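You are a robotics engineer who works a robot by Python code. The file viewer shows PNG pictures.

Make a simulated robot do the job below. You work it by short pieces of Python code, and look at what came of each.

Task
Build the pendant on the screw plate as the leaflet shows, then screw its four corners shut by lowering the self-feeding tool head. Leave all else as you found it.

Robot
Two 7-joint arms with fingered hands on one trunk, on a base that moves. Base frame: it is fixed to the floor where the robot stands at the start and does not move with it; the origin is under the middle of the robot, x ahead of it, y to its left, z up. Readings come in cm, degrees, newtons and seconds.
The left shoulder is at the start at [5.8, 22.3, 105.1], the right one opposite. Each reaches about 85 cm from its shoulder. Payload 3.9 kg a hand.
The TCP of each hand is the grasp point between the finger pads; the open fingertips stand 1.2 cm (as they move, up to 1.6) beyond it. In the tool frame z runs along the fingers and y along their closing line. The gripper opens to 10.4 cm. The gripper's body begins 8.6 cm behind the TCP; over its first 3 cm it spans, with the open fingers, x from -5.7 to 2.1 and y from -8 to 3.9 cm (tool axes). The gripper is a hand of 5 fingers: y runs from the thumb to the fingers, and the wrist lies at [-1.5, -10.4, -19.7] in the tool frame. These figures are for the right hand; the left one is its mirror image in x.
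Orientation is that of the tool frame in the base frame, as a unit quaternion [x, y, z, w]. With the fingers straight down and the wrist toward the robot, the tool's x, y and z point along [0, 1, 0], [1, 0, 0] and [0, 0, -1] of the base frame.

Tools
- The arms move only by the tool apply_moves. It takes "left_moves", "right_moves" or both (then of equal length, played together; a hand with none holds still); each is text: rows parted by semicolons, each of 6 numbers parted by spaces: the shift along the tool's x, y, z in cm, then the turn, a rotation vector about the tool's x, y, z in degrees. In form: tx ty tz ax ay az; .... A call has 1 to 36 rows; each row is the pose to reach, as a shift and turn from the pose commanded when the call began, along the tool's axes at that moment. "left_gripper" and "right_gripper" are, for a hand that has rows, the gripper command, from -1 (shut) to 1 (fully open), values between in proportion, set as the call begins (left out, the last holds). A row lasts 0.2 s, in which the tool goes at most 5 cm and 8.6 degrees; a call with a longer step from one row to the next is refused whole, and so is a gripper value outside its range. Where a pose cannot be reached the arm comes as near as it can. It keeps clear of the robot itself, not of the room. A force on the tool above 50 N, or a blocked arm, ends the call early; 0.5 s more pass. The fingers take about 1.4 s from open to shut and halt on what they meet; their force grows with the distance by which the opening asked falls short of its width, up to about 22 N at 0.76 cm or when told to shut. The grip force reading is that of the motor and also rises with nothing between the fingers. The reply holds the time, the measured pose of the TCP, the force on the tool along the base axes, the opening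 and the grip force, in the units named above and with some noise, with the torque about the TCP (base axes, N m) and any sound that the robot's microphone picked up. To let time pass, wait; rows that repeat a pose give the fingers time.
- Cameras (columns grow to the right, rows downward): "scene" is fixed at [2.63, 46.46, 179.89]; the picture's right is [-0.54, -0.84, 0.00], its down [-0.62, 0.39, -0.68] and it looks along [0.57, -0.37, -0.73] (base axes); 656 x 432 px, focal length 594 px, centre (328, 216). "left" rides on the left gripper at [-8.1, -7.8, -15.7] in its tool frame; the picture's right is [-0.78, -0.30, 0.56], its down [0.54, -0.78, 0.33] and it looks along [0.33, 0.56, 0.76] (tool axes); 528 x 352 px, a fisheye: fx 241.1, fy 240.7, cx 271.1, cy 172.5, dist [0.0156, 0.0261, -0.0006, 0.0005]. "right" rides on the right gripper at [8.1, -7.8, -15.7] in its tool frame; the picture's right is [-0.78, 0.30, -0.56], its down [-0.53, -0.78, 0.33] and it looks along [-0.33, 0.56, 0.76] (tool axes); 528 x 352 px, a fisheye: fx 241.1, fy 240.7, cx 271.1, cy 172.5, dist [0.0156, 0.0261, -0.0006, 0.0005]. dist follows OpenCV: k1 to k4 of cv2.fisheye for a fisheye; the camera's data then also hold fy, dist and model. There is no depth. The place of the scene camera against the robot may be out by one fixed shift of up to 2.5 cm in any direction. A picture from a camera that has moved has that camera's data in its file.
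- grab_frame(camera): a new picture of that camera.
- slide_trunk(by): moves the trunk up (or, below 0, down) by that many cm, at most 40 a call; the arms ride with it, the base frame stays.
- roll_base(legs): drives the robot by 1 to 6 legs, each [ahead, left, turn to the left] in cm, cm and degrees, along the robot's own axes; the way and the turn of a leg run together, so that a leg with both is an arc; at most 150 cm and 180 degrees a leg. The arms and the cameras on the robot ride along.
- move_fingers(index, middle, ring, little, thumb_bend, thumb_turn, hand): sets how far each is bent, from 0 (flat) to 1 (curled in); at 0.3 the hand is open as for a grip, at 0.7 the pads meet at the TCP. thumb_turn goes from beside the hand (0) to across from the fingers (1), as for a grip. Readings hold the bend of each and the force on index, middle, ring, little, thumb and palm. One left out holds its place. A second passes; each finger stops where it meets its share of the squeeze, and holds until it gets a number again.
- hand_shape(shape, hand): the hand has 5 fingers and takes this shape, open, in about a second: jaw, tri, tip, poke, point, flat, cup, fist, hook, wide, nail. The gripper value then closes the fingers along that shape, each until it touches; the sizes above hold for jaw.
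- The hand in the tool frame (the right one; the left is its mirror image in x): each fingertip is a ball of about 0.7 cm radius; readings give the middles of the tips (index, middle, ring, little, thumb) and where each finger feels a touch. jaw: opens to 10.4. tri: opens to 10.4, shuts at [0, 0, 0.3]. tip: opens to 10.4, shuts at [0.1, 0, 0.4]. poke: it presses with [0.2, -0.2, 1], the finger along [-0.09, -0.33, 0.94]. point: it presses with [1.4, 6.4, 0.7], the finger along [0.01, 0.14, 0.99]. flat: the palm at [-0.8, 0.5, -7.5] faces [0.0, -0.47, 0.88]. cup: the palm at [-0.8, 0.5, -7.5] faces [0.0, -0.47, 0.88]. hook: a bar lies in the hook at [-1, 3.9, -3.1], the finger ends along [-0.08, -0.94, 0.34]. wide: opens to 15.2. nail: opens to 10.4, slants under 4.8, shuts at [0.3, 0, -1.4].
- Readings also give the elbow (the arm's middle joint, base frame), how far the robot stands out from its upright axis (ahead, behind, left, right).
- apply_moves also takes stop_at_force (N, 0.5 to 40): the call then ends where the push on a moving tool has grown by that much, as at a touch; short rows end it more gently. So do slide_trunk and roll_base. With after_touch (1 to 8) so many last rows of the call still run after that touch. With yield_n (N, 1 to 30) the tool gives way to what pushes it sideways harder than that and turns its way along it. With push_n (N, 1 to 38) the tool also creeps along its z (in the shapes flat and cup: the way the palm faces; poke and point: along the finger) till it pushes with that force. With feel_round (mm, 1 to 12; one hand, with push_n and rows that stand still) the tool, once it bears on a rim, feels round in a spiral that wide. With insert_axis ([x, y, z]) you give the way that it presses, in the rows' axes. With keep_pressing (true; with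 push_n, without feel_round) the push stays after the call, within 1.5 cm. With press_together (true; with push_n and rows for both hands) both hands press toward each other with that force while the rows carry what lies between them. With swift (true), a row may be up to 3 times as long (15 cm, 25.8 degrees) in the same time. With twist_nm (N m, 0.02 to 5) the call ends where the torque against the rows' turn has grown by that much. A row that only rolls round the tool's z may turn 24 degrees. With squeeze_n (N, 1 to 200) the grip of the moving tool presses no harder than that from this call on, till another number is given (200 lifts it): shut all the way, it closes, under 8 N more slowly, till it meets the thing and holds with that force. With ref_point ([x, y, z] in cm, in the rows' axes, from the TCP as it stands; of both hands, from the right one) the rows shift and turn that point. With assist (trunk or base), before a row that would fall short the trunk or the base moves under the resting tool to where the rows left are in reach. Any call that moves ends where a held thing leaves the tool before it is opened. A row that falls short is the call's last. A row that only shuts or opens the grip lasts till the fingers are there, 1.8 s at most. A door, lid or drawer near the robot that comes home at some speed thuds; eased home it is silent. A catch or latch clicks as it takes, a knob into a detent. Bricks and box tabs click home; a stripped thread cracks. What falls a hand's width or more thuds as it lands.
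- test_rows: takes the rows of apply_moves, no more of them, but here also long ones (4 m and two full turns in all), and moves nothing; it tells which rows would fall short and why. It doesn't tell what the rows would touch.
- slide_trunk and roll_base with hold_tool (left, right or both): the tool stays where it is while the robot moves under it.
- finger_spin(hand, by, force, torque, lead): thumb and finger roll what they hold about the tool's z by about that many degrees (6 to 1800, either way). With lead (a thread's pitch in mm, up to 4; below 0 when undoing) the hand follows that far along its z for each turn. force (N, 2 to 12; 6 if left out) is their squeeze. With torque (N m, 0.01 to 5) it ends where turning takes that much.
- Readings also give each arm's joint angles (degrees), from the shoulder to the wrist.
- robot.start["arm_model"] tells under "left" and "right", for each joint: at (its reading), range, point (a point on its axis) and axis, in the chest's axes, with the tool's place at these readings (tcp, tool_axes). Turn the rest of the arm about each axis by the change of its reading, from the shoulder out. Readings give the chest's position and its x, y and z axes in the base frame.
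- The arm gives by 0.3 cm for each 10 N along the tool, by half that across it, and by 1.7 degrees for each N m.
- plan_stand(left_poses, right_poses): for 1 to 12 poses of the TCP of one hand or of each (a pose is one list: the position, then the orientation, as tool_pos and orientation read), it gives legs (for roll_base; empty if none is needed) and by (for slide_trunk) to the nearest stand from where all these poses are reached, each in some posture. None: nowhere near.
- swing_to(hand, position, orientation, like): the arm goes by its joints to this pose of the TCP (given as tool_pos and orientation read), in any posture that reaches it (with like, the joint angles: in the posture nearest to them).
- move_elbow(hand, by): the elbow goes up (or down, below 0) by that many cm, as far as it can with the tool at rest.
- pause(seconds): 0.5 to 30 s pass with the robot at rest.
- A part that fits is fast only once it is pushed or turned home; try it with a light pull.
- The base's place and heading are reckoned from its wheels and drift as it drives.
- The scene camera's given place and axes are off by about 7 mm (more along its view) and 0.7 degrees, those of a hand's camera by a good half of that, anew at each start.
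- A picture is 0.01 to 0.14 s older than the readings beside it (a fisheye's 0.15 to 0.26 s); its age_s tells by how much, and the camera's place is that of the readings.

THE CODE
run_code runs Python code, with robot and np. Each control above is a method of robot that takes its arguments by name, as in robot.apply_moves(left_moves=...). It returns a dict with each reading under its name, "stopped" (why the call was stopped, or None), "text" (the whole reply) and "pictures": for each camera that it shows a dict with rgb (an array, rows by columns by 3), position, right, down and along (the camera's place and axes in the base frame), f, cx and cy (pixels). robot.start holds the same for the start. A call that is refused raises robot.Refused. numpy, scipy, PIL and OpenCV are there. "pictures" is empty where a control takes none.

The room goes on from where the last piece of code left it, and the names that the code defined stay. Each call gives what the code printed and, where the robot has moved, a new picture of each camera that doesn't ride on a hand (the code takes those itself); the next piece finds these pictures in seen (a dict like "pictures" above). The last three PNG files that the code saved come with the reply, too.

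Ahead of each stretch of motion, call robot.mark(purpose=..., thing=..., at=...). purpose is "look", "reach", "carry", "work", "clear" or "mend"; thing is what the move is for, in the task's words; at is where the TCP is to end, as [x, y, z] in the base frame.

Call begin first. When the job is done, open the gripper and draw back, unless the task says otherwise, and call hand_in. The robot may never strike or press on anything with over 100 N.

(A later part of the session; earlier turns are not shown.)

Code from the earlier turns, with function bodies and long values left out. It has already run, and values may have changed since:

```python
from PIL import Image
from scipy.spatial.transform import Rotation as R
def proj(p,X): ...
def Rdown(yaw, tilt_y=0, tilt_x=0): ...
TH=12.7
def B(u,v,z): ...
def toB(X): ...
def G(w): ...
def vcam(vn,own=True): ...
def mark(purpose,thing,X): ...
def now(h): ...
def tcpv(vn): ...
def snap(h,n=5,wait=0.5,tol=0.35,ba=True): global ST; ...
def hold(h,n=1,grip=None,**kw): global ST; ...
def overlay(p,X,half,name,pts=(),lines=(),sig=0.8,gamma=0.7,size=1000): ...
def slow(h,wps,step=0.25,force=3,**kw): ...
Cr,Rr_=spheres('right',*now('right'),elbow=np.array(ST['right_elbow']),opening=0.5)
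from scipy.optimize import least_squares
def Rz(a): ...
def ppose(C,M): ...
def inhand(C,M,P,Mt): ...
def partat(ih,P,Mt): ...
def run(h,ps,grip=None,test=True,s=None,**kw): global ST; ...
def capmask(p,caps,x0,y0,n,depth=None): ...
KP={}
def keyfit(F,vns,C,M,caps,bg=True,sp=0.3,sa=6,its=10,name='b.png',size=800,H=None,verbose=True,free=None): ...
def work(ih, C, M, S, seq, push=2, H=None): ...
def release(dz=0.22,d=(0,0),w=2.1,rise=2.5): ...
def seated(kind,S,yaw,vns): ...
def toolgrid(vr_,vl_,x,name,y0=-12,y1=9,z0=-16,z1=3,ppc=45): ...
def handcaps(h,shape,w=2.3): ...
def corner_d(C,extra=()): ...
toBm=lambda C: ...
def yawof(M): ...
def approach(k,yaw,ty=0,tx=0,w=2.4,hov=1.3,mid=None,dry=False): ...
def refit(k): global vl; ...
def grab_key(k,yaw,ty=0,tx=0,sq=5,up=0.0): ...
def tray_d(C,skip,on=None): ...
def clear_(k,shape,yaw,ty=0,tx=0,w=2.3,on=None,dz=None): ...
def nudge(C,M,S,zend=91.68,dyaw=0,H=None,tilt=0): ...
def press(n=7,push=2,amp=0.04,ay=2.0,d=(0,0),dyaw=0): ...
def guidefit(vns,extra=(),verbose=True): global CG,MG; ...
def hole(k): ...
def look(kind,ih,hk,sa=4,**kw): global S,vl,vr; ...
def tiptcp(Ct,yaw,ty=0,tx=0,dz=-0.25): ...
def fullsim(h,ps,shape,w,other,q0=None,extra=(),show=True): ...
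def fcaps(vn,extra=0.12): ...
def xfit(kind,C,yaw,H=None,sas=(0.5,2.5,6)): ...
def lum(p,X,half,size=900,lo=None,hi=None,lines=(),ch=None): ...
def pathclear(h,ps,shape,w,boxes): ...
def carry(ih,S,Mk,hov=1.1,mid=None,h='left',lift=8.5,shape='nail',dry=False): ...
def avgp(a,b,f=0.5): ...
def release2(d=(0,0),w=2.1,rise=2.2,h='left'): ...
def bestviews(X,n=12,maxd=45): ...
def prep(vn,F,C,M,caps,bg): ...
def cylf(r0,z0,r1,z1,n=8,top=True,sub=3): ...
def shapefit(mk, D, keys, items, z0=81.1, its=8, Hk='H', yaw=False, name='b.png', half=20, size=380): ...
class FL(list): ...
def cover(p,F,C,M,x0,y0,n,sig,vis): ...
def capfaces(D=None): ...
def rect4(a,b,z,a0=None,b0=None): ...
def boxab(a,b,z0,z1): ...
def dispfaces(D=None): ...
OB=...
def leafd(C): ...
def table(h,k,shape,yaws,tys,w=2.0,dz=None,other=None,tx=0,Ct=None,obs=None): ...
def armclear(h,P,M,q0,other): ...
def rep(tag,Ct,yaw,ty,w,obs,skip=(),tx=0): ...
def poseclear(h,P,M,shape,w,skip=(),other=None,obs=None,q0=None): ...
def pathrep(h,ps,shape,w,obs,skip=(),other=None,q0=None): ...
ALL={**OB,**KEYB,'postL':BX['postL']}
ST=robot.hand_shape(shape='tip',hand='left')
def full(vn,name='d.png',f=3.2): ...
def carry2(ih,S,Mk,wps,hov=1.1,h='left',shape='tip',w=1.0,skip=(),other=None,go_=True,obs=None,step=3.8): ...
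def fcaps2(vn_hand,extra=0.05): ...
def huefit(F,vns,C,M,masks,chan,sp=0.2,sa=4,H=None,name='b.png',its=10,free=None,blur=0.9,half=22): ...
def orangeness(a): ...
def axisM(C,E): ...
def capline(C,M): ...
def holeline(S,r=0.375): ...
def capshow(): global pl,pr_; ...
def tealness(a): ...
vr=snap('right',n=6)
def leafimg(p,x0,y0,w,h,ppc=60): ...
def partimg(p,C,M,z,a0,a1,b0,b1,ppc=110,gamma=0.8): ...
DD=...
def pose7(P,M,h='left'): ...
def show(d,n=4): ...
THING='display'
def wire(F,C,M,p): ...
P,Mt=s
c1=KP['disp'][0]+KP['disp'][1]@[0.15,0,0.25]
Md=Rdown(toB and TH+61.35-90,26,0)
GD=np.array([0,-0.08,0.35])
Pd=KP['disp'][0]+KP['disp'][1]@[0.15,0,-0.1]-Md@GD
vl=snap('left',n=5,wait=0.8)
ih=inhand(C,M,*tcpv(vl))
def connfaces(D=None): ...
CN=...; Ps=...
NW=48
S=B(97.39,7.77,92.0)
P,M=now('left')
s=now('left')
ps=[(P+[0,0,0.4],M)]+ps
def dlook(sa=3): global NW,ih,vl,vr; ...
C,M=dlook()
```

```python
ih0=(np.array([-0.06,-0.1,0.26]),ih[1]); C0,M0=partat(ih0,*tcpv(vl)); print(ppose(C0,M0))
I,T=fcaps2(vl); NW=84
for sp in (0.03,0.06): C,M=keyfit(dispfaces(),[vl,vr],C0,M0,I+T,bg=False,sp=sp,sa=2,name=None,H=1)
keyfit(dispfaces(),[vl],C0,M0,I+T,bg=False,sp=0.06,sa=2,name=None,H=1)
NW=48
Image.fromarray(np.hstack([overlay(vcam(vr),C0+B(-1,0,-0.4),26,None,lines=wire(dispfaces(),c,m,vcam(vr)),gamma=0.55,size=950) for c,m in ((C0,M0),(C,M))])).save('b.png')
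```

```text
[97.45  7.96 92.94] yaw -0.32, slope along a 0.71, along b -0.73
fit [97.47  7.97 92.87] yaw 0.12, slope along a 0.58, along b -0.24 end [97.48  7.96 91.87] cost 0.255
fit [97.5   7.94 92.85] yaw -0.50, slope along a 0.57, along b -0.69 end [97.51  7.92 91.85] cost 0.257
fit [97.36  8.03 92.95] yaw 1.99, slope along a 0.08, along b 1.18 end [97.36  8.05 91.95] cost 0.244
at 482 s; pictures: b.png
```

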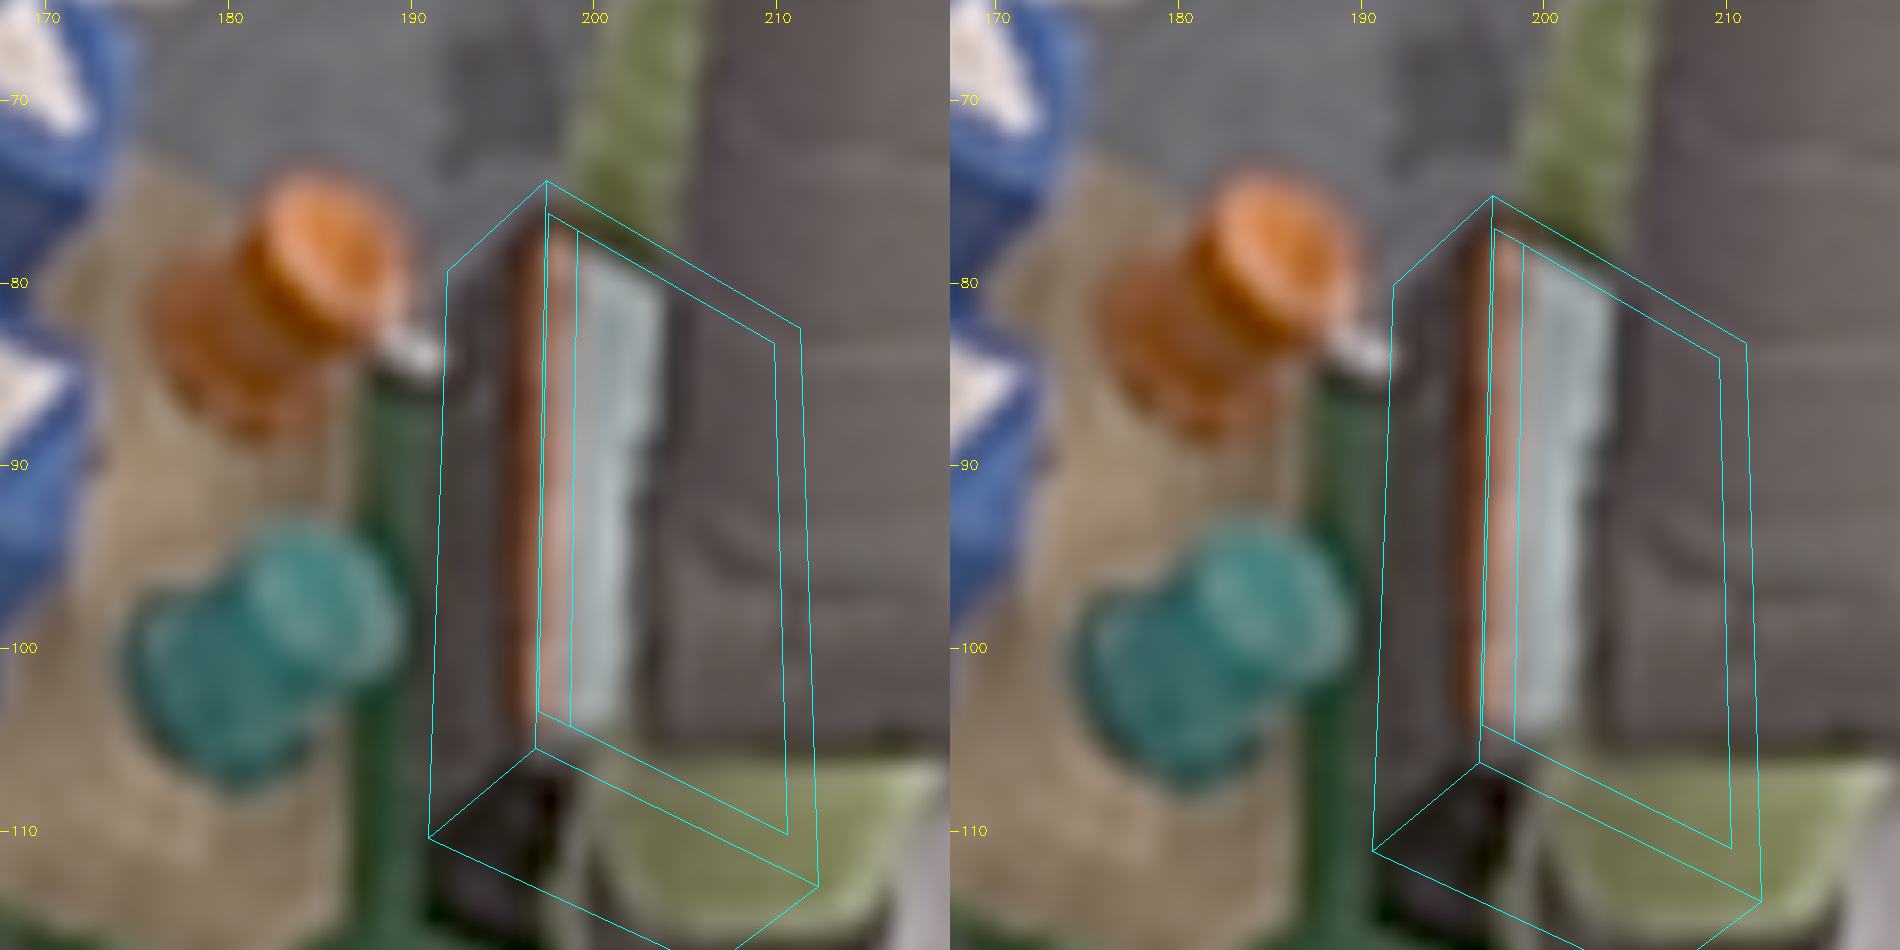

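```python
C=B(97.48,7.93,92.87); M=Rz(TH-0.1); ih=inhand(C,M,*tcpv(vl))
mark('work',THING,tcpv(vl)[0]+S-C)
nudge(C,M,S,zend=91.55,H=1.0)
C,M=dlook(sa=2)
```

```text
nudge [-0.09 -0.16 -0.32]
left t 483.1 B [97.28  7.61 92.68] yaw -90.7 zax [ 0.43 -0.02 -0.9 ] F [ 0.47 -0.21  0.7 ] T [-0.01 -0.02 -0.01] w 3.96 gf 4.1 ff [3.9, 0.0, 0.0, 0.0, 3.8, 0.0]
   q [106.8, 14.0, -90.7, 51.1, 114.8, -54.4, -67.7] elbow [ 65.01  35.52 108.56] tips [-0.05, 2.64, 0.36] [-0.01, -2.93, 0.33] stopped: None
L197 landmarks 8 TCP [97.26  7.72 92.85] yaw -90.83 zax [0.4353, -0.0178] VD [ 0.03  0.04 -0.06  0.01 -0.01 -0.  ] F [0.39 0.83 0.3 ] w 3.96
R198 landmarks 5 TCP [100.67  -5.64  96.26] yaw 63.46 zax [0.3388, 0.0621] VD [ 0.01 -0.04  0.03 -0.01  0.    0.  ] F [-0.23  0.36 -0.7 ] w 1.15
[3.9, 0.0, 0.0, 0.0, 3.7, 0.0] [0.08, -0.24, -0.26] [[-0.02, 2.19, 0.38], None, None, None, [0.04, -2.31, 0.38]]
fit [97.42  7.81 92.48] yaw -0.88, slope along a 2.65, along b -1.23 end [97.46  7.79 91.48] cost 0.288
in hand [-0.01 -0.1   0.4 ]
at 484 s; pictures: scene, b.png
```

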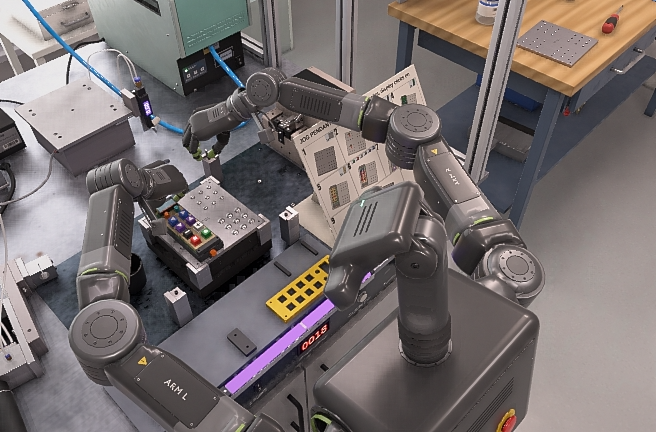

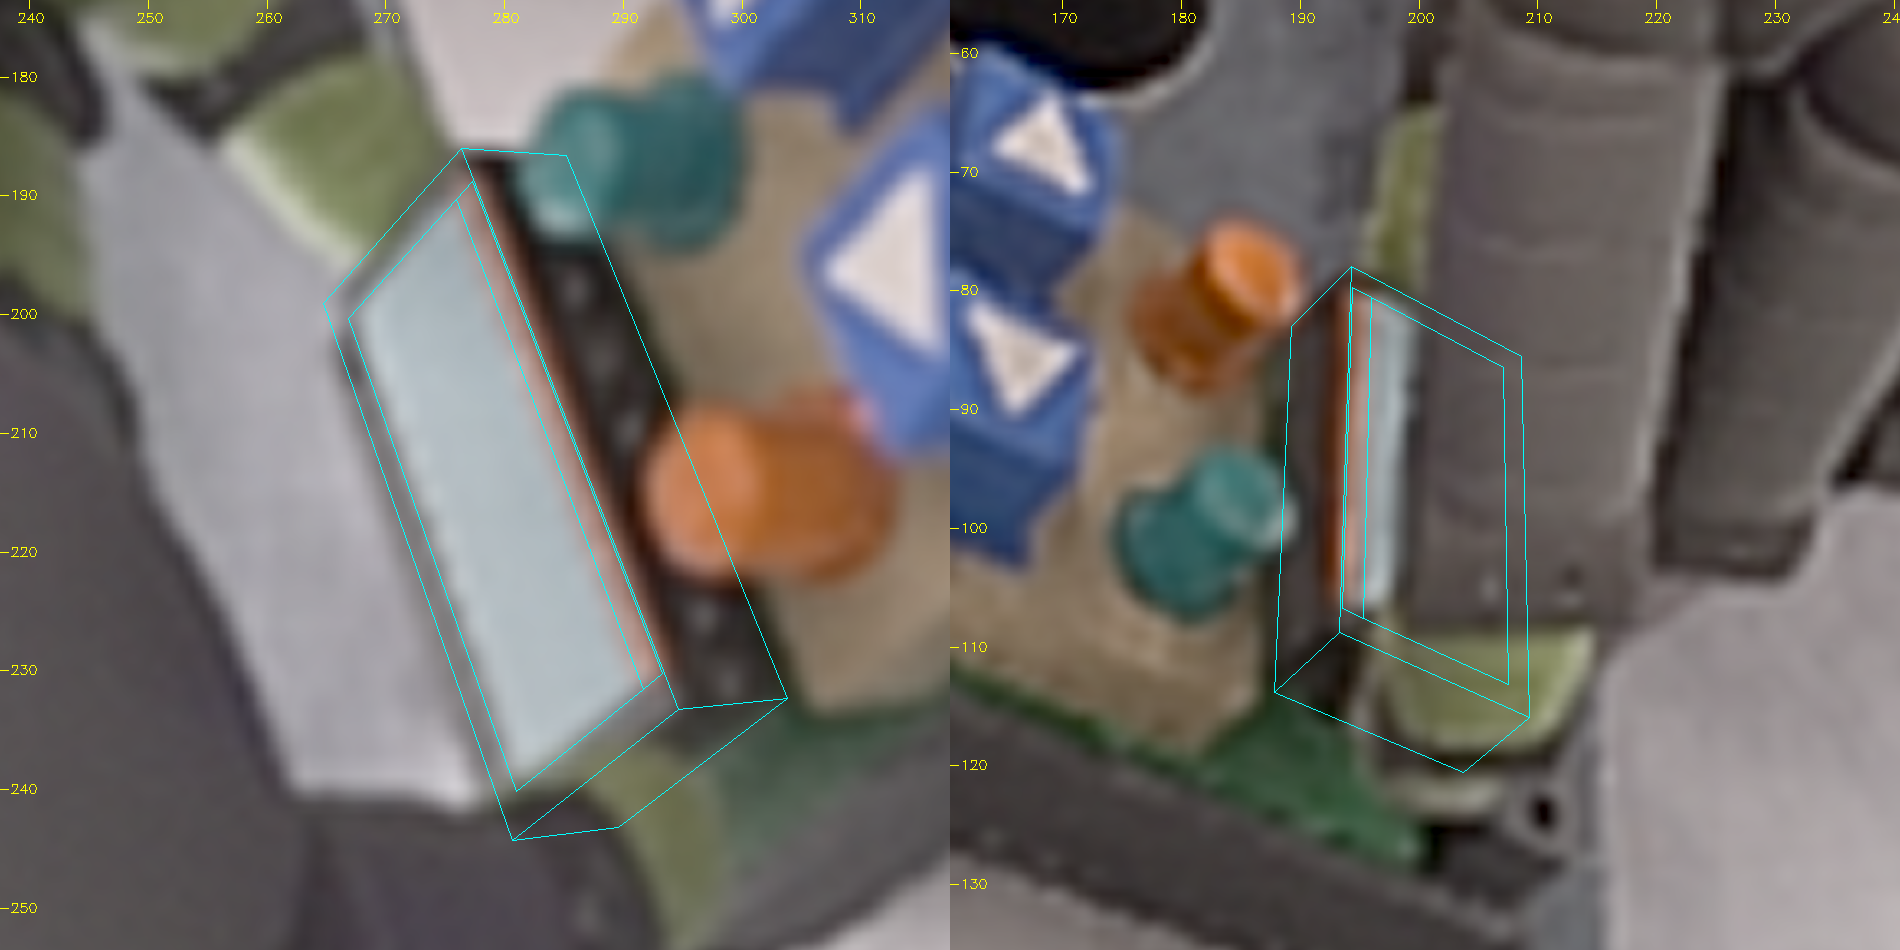

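```python
print(ST['time'])
z=press(n=8,push=2.5,amp=0.03,ay=0.0,d=(-0.01,-0.03))
print([l for l in ST['text'].split('\n') if 'sound' in l.lower() or 'click' in l.lower()])
C,M=dlook(sa=2)
```

```text
483.6
left t 485.7 B [97.24  7.65 92.5 ] yaw -90.7 zax [ 0.43 -0.02 -0.9 ] F [-0.88 -0.72  3.2 ] T [ 0.01 -0.    0.03] w 3.81 gf 8.3 ff [9.1, 0.1, 0.0, 0.0, 8.9, 0.0]
   q [106.4, 13.9, -90.6, 51.1, 114.5, -54.1, -67.6] elbow [ 64.72  35.58 108.22] tips [-0.05, 2.64, 0.36] [-0.02, -2.78, 0.3] stopped: None
sank 0.35
[]
L199 landmarks 9 TCP [97.25  7.62 92.55] yaw -90.82 zax [0.4342, -0.0172] VD [ 0.    0.02 -0.03 -0.01  0.01 -0.03] F [-0.62 -0.48  1.1 ] w 3.8
R200 landmarks 5 TCP [100.65  -5.65  96.26] yaw 63.46 zax [0.3388, 0.0622] VD [ 0.01 -0.04  0.02 -0.01  0.   -0.  ] F [-0.08  0.12 -0.3 ] w 1.15
[9.1, 0.0, 0.1, 0.0, 8.7, 0.0] [-0.42, -0.35, 2.84] [[0.02, 2.06, 0.39], None, None, None, [0.03, -2.33, 0.25]]
fit [97.45  7.77 92.24] yaw -0.59, slope along a 7.50, along b 1.02 end [97.58  7.78 91.25] cost 0.322
in hand [ 0.05 -0.15  0.36]
at 486 s; pictures: scene, b.png
```

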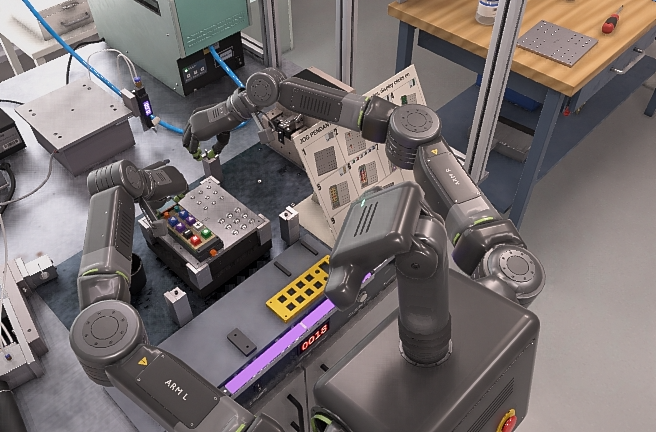

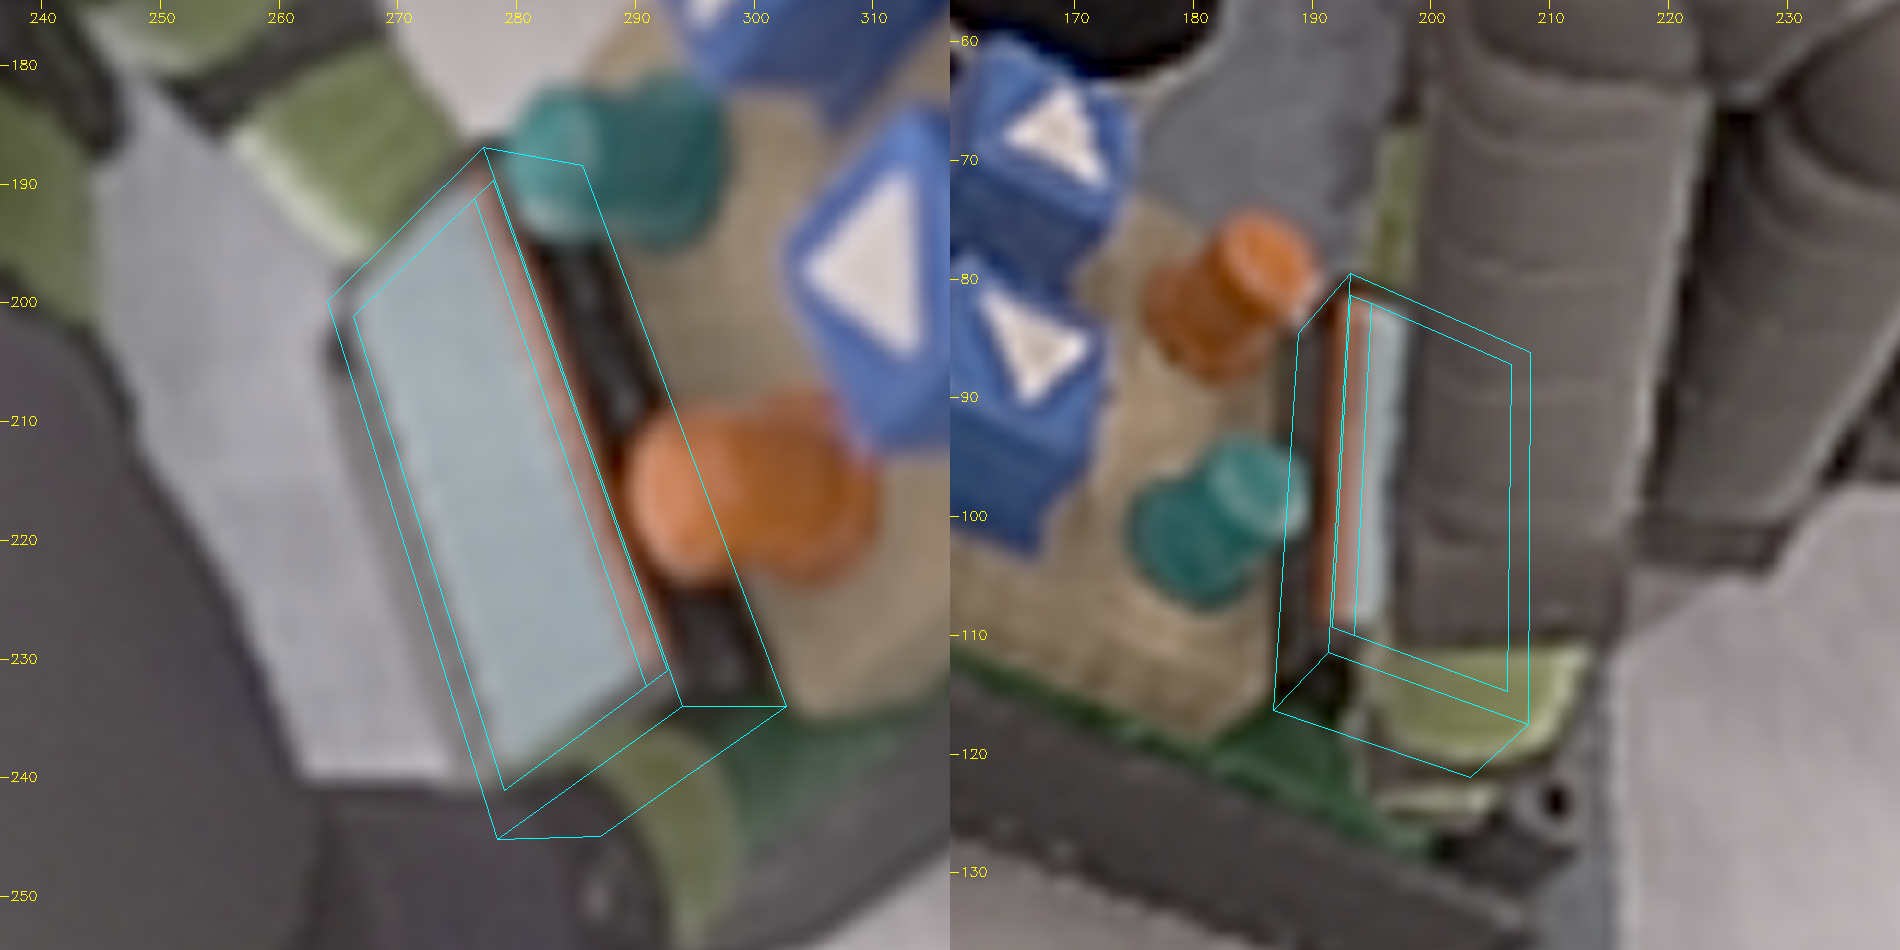

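```python
def etxt2():
    print([l for l in ST['text'].split('\n') if not any(l.startswith(k) for k in ('time','left_','right_','trunk','robot x','stands','chest','left joints','right joints'))])
s=now('left'); P,Mt=s; c=B(97.79,7.77,91.35); ps=[]
for ang in (1,2.2,3.4,4,4,4,4,4):
    Rr=R.from_rotvec(np.radians(ang)*B(0,1,0)).as_matrix(); cc=P+Mt@GD
    ps.append((cc+Rr@(P-cc),Rr@Mt))
print(toB(ps[-1][1][:,2]))
run('left',ps,s=s,push_n=7,test=False,insert_axis=[float(a) for a in Mt.T@[0,0,-1]]); etxt2()
C,M=dlook(sa=3)
```

```text
[ 0.37 -0.02 -0.93]
left t 488.1 B [97.31  7.6  92.37] yaw -90.5 zax [ 0.37 -0.02 -0.93] F [-1.14  0.87  7.3 ] T [ 0.05 -0.03  0.05] w 3.88 gf 8.7 ff [9.6, 0.0, 0.0, 0.0, 9.5, 0.0]
   q [105.9, 10.7, -89.1, 43.9, 116.8, -59.4, -69.8] elbow [ 65.09  33.75 108.46] tips [-0.05, 2.64, 0.36] [0.05, -2.79, 0.29] stopped: None
[]
L201 landmarks 9 TCP [97.26  7.64 92.37] yaw -90.64 zax [0.3705, -0.0183] VD [ 0.02  0.01 -0.03  0.01 -0.02 -0.01] F [-0.5   0.52  6.7 ] w 3.88
R202 landmarks 6 TCP [100.62  -5.65  96.28] yaw 63.44 zax [0.3393, 0.0613] VD [-0.   -0.05  0.04  0.    0.01 -0.01] F [ 0.52 -0.42  0.  ] w 1.15
[9.6, 0.1, 0.1, 0.0, 9.6, 0.1] [-1.1, -0.41, 7.55] [[0.0, 2.13, 0.32], None, None, None, [0.08, -2.36, 0.3]]
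fit [97.48  7.87 92.01] yaw -2.76, slope along a 2.65, along b 1.69 end [97.53  7.9  91.02] cost 0.365
in hand [ 0.08 -0.24  0.41]
at 489 s; pictures: scene, b.png
```

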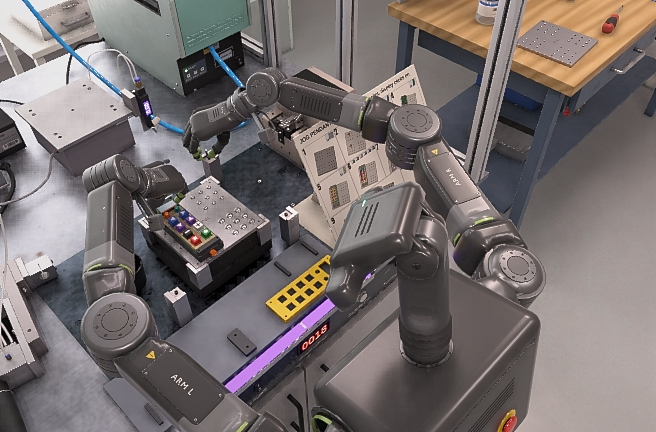

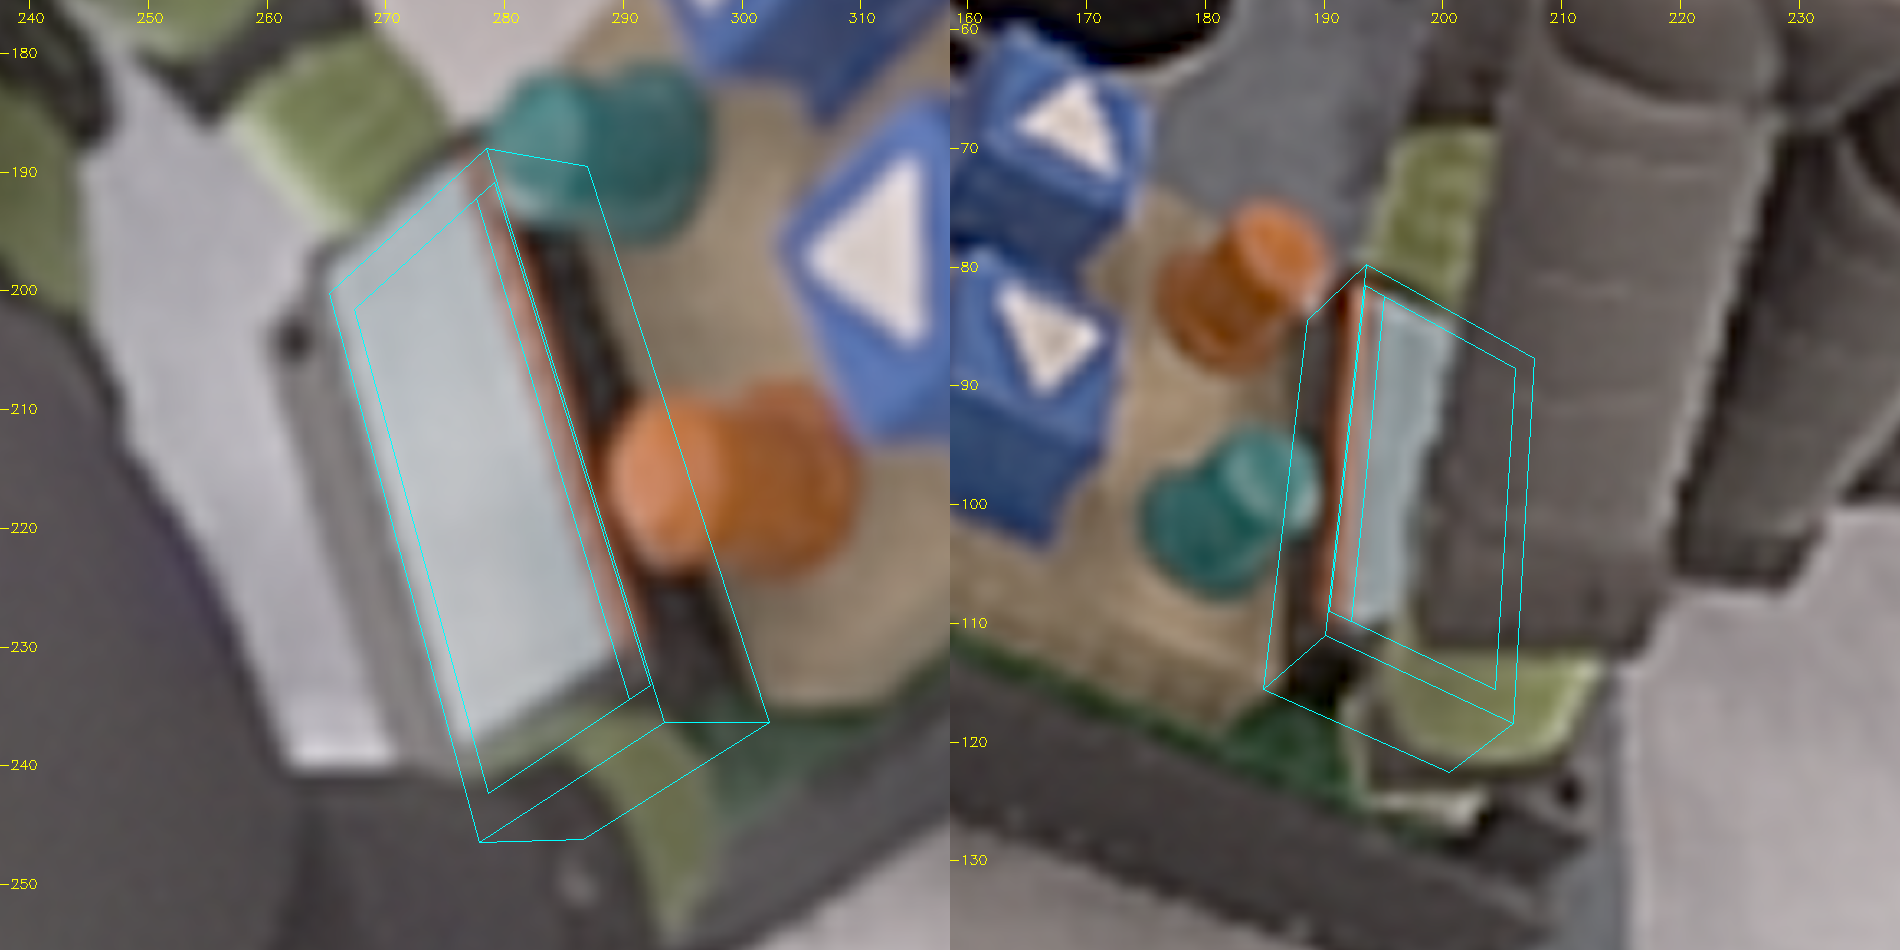

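```python
def scrmask(a): 
    g=a.mean(-1); return np.clip(((a[...,2]+a[...,1])/2-a[...,0]+2)/10,0,1)*np.clip((g-70)/40,0,1)
def ptfit(model,obs,C,M,sp=0.5,sa=15):
    def res(x):
        Mx=R.from_rotvec(np.radians(x[3:])).as_matrix()@M
        return np.r_[np.concatenate([(proj(vcam(vn),C+x[:3]+Mx@np.array(model[k]))-uv)/0.4 for vn,k,uv in obs]),x[:3]/sp,x[3:]/sa]
    r=least_squares(res,np.zeros(6)); x=r.x; C2=C+x[:3]; M2=R.from_rotvec(np.radians(x[3:])).as_matrix()@M
    print('pt',ppose(C2,M2),np.round(r.fun[:-6]*0.4,1),'sd',np.round(np.sqrt(np.diag(np.linalg.inv(r.jac.T@r.jac))),2)); return C2,M2
SC={'nr':(DD['s0'],-DD['sb'],0),'nl':(DD['s0'],DD['sb'],0),'fr':(DD['sa'],-DD['sb'],0),'fl':(DD['sa'],DD['sb'],0)}
Image.fromarray(np.hstack([lum(vcam(vl),B(97.4,7.77,92.1),32,950,lo=20,hi=200),lum(vcam(vr),B(96.9,7.5,92.0),24,950,lo=10,hi=170)])).save('c.png')
C,M=ptfit(SC,[(vl,'fr',(265.3,198.7)),(vl,'nr',(276.0,189.3)),(vl,'nl',(289.3,230.5)),(vl,'fl',(276.3,238.8)),(vr,'nl',(194.2,82.6)),(vr,'nr',(192,110))],S,Rz(TH))
Image.fromarray(np.hstack([overlay(vcam(v),C,40,None,lines=wire(dispfaces(),C,M,vcam(v)),gamma=0.6,size=950) for v in (vl,vr)])).save('b.png')
```

```text
pt [97.31  7.65 92.23] yaw -1.83, slope along a 6.57, along b 1.91 [-0.2 -0.1  0.2 -0.4  0.1  0.1  0.3  0.3  0.3 -0.3  0.1  0.4] sd [0.03 0.02 0.03 0.76 1.48 0.62]
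at 489 s; pictures: c.png, b.png
```

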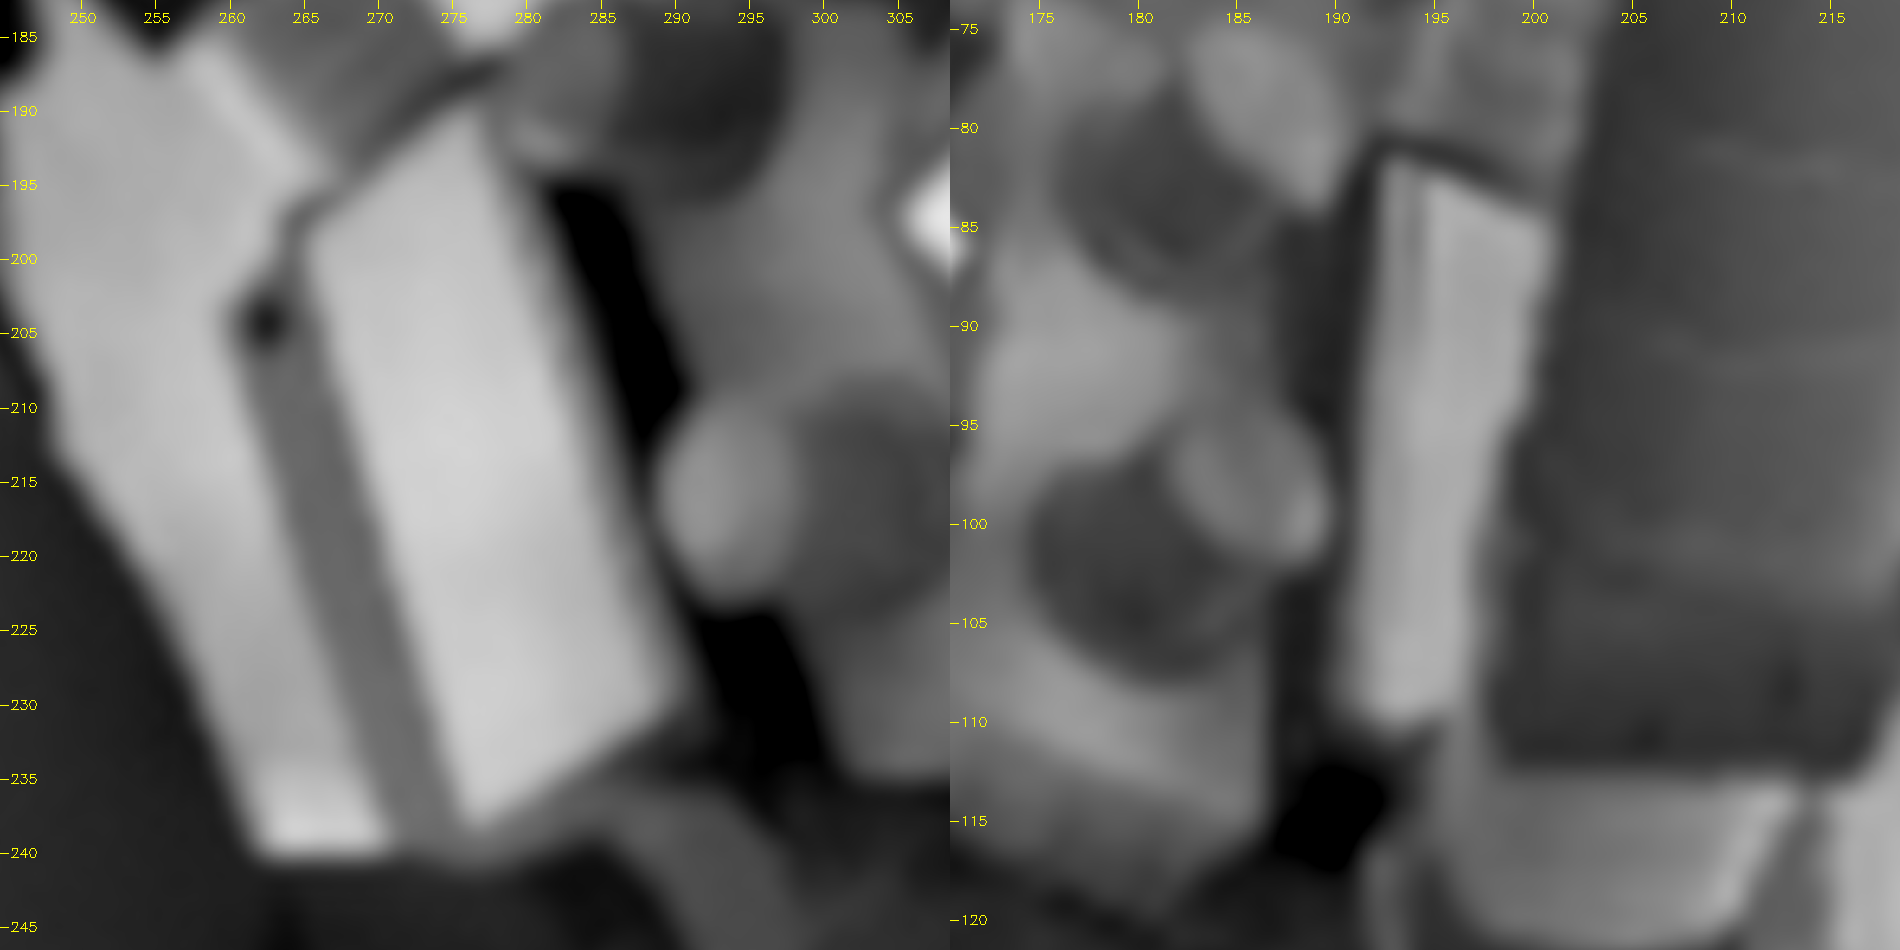

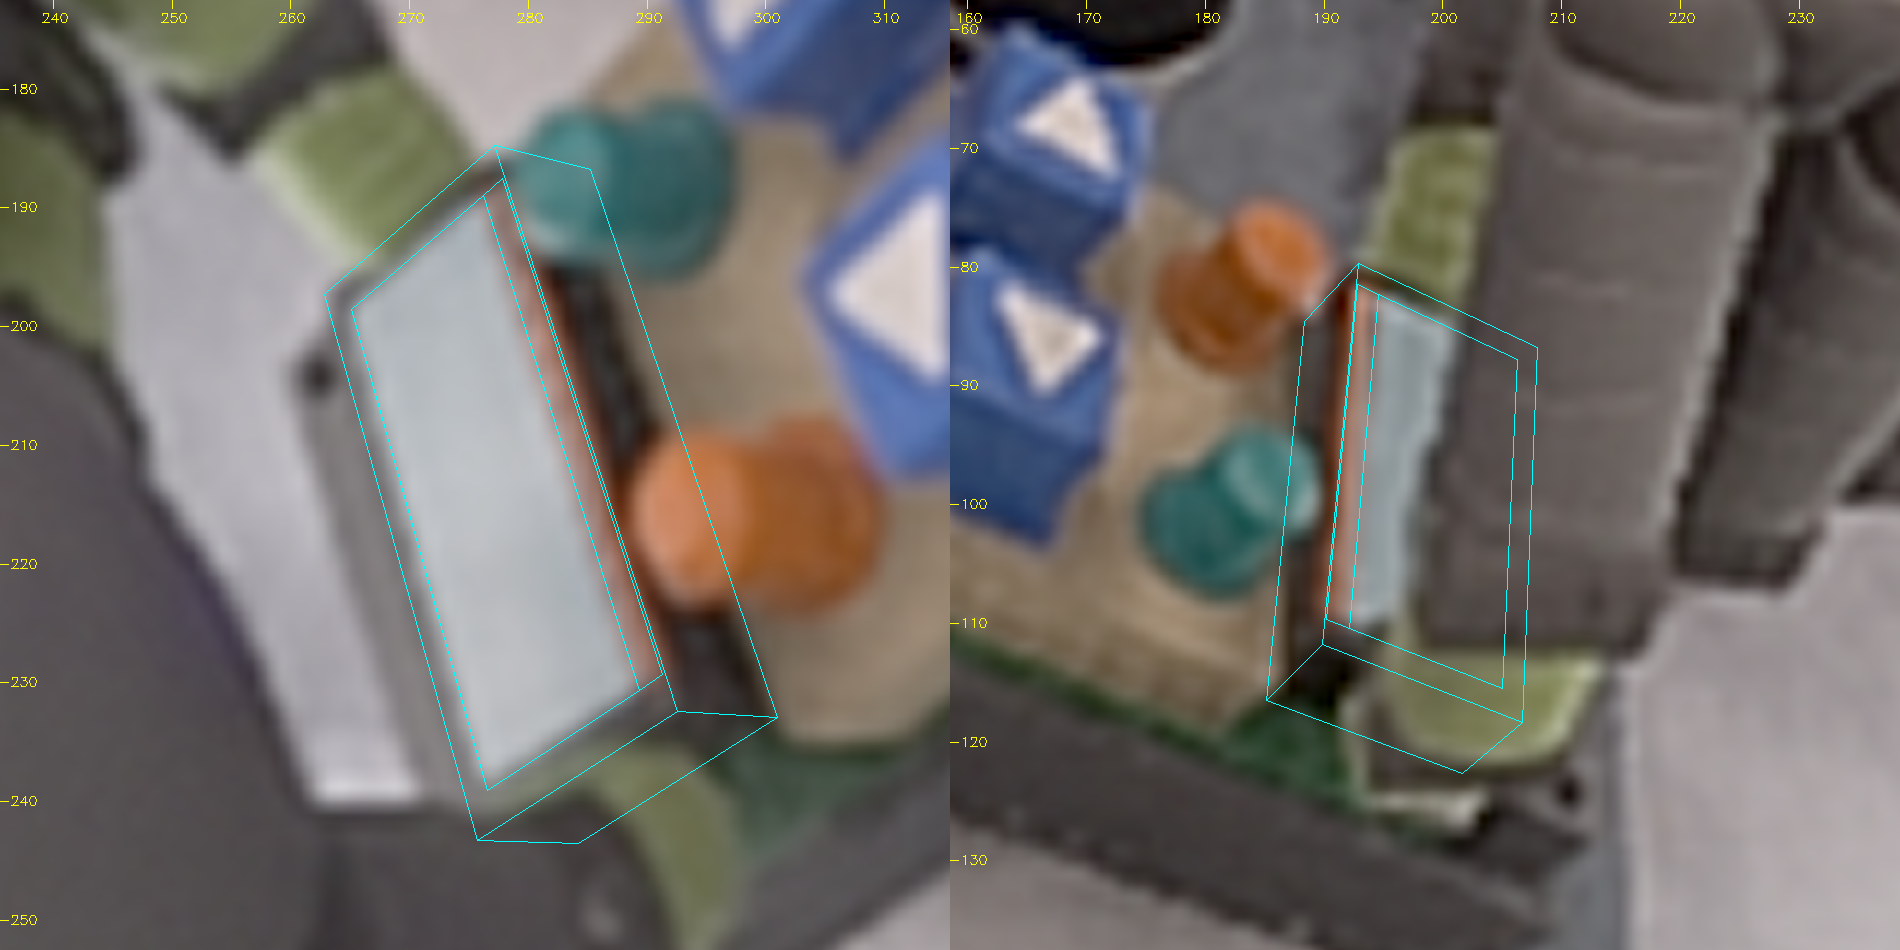

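```python
CAPM=[(B(95.3,v,91.7),B(95.3,v,92.55),0.6) for v in (6.45,9.03)]
def scrfit(vns,C,M,hand=None,sp=0.3,sa=8,its=12,name='b.png',capm=CAPM):
    C0,M0=C.copy(),M.copy(); x=np.zeros(6); pr=np.r_[[sp]*3,[np.radians(sa)/0.8]*3]; F=dispfaces()[4:]; F=[(rect4(1.25,2.5,0),F[0][1])]+F[1:]
    pose=lambda x:(C0+x[:3],R.from_rotvec(x[3:]*0.8).as_matrix()@M0)
    mk=list(capm)
    if hand: I,T=fcaps2(hand,0.12); 
    for it in range(its):
        if it%3==0:
            V=[]; c,m=pose(x)
            for vn in vns:
                p=vcam(vn); n=84; uv=proj(p,c); x0,y0=int(np.clip(uv[0]-n/2,0,528-n)),int(np.clip(uv[1]-n/2,0,352-n))
                A=cover(p,[(rect4(1.0,2.2,0,a0=-1.1),F[0][1])],c,m,x0,y0,n,0,[0]); msk=A[...,1]>0.55
                occ=mk+((T if vn[0]=='L' else I) if hand else [])
                if occ: msk&=~capmask(p,occ,x0,y0,n)
                gy,gx=np.nonzero(msk); V.append(dict(p=p,x0=x0,y0=y0,n=n,m=msk,y=p['rgbf'][y0:y0+n,x0:x0+n][msk],P=np.c_[gx/n-.5,gy/n-.5]))
        def f(x):
            o=[]
            for v in V:
                A=cover(v['p'],F,*pose(x),v['x0'],v['y0'],v['n'],0,[0,1,2])[v['m']]; D=np.c_[A[:,0]+A[:,1],A[:,2],A[:,3],A[:,2:3]*v['P']]
                o.append((v['y']-D@np.linalg.lstsq(D,v['y'],rcond=None)[0]).ravel()/12)
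            return np.r_[np.concatenate(o),x/pr]
        r=f(x); w=1/np.sqrt(1+(r/1.2)**2); w[-6:]=1; J=np.array([(f(x+d)-f(x-d))/0.04 for d in 0.02*np.eye(6)]).T*w[:,None]
        x+=np.clip(-1.2*np.linalg.solve(J.T@J,J.T@(r*w)),-0.08,0.08)
    C,M=pose(x); print('scr',ppose(C,M),'socket',toB(C+M@[0.4,0,-1]),'cost %.2f'%(f(x)**2).mean())
    if name: Image.fromarray(np.hstack([overlay(vcam(v),C,40,None,lines=wire(dispfaces(),C,M,vcam(v)),gamma=0.6,size=1900//max(2,len(vns))) for v in vns])).save(name)
    return C,M
scrfit(['L195','R196'],B(97.48,7.93,92.87),Rz(TH),'L195',name=None)
scrfit(['L197','R198'],B(97.4,7.78,92.5),Rz(TH),'L197',name=None)
scrfit(['L199','R200'],B(97.35,7.72,92.25),M,'L199',name=None)
C,M=scrfit([vl,vr],C,M,vl)
print('tray check'); scrfit(['L193','L194'],*KP['disp'],'L194',name=None,capm=[]);
```

```text
scr [97.57  7.92 92.85] yaw 0.67, slope along a 5.86, along b 0.17 socket [98.07  7.93 91.89] cost 1.45
scr [97.51  7.76 92.42] yaw -2.00, slope along a 0.38, along b -2.11 socket [97.91  7.71 91.42] cost 0.59
scr [97.22  7.69 92.33] yaw -0.13, slope along a 13.64, along b 1.98 socket [97.85  7.73 91.45] cost 0.84
scr [97.31  7.64 92.24] yaw -0.92, slope along a 10.25, along b 3.69 socket [97.89  7.69 91.33] cost 0.64
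tray check
scr [72.9   8.57 82.1 ] yaw 64.16, slope along a 8.41, along b 3.24 socket [73.08  9.08 81.17] cost 0.79
at 489 s; pictures: b.png
```

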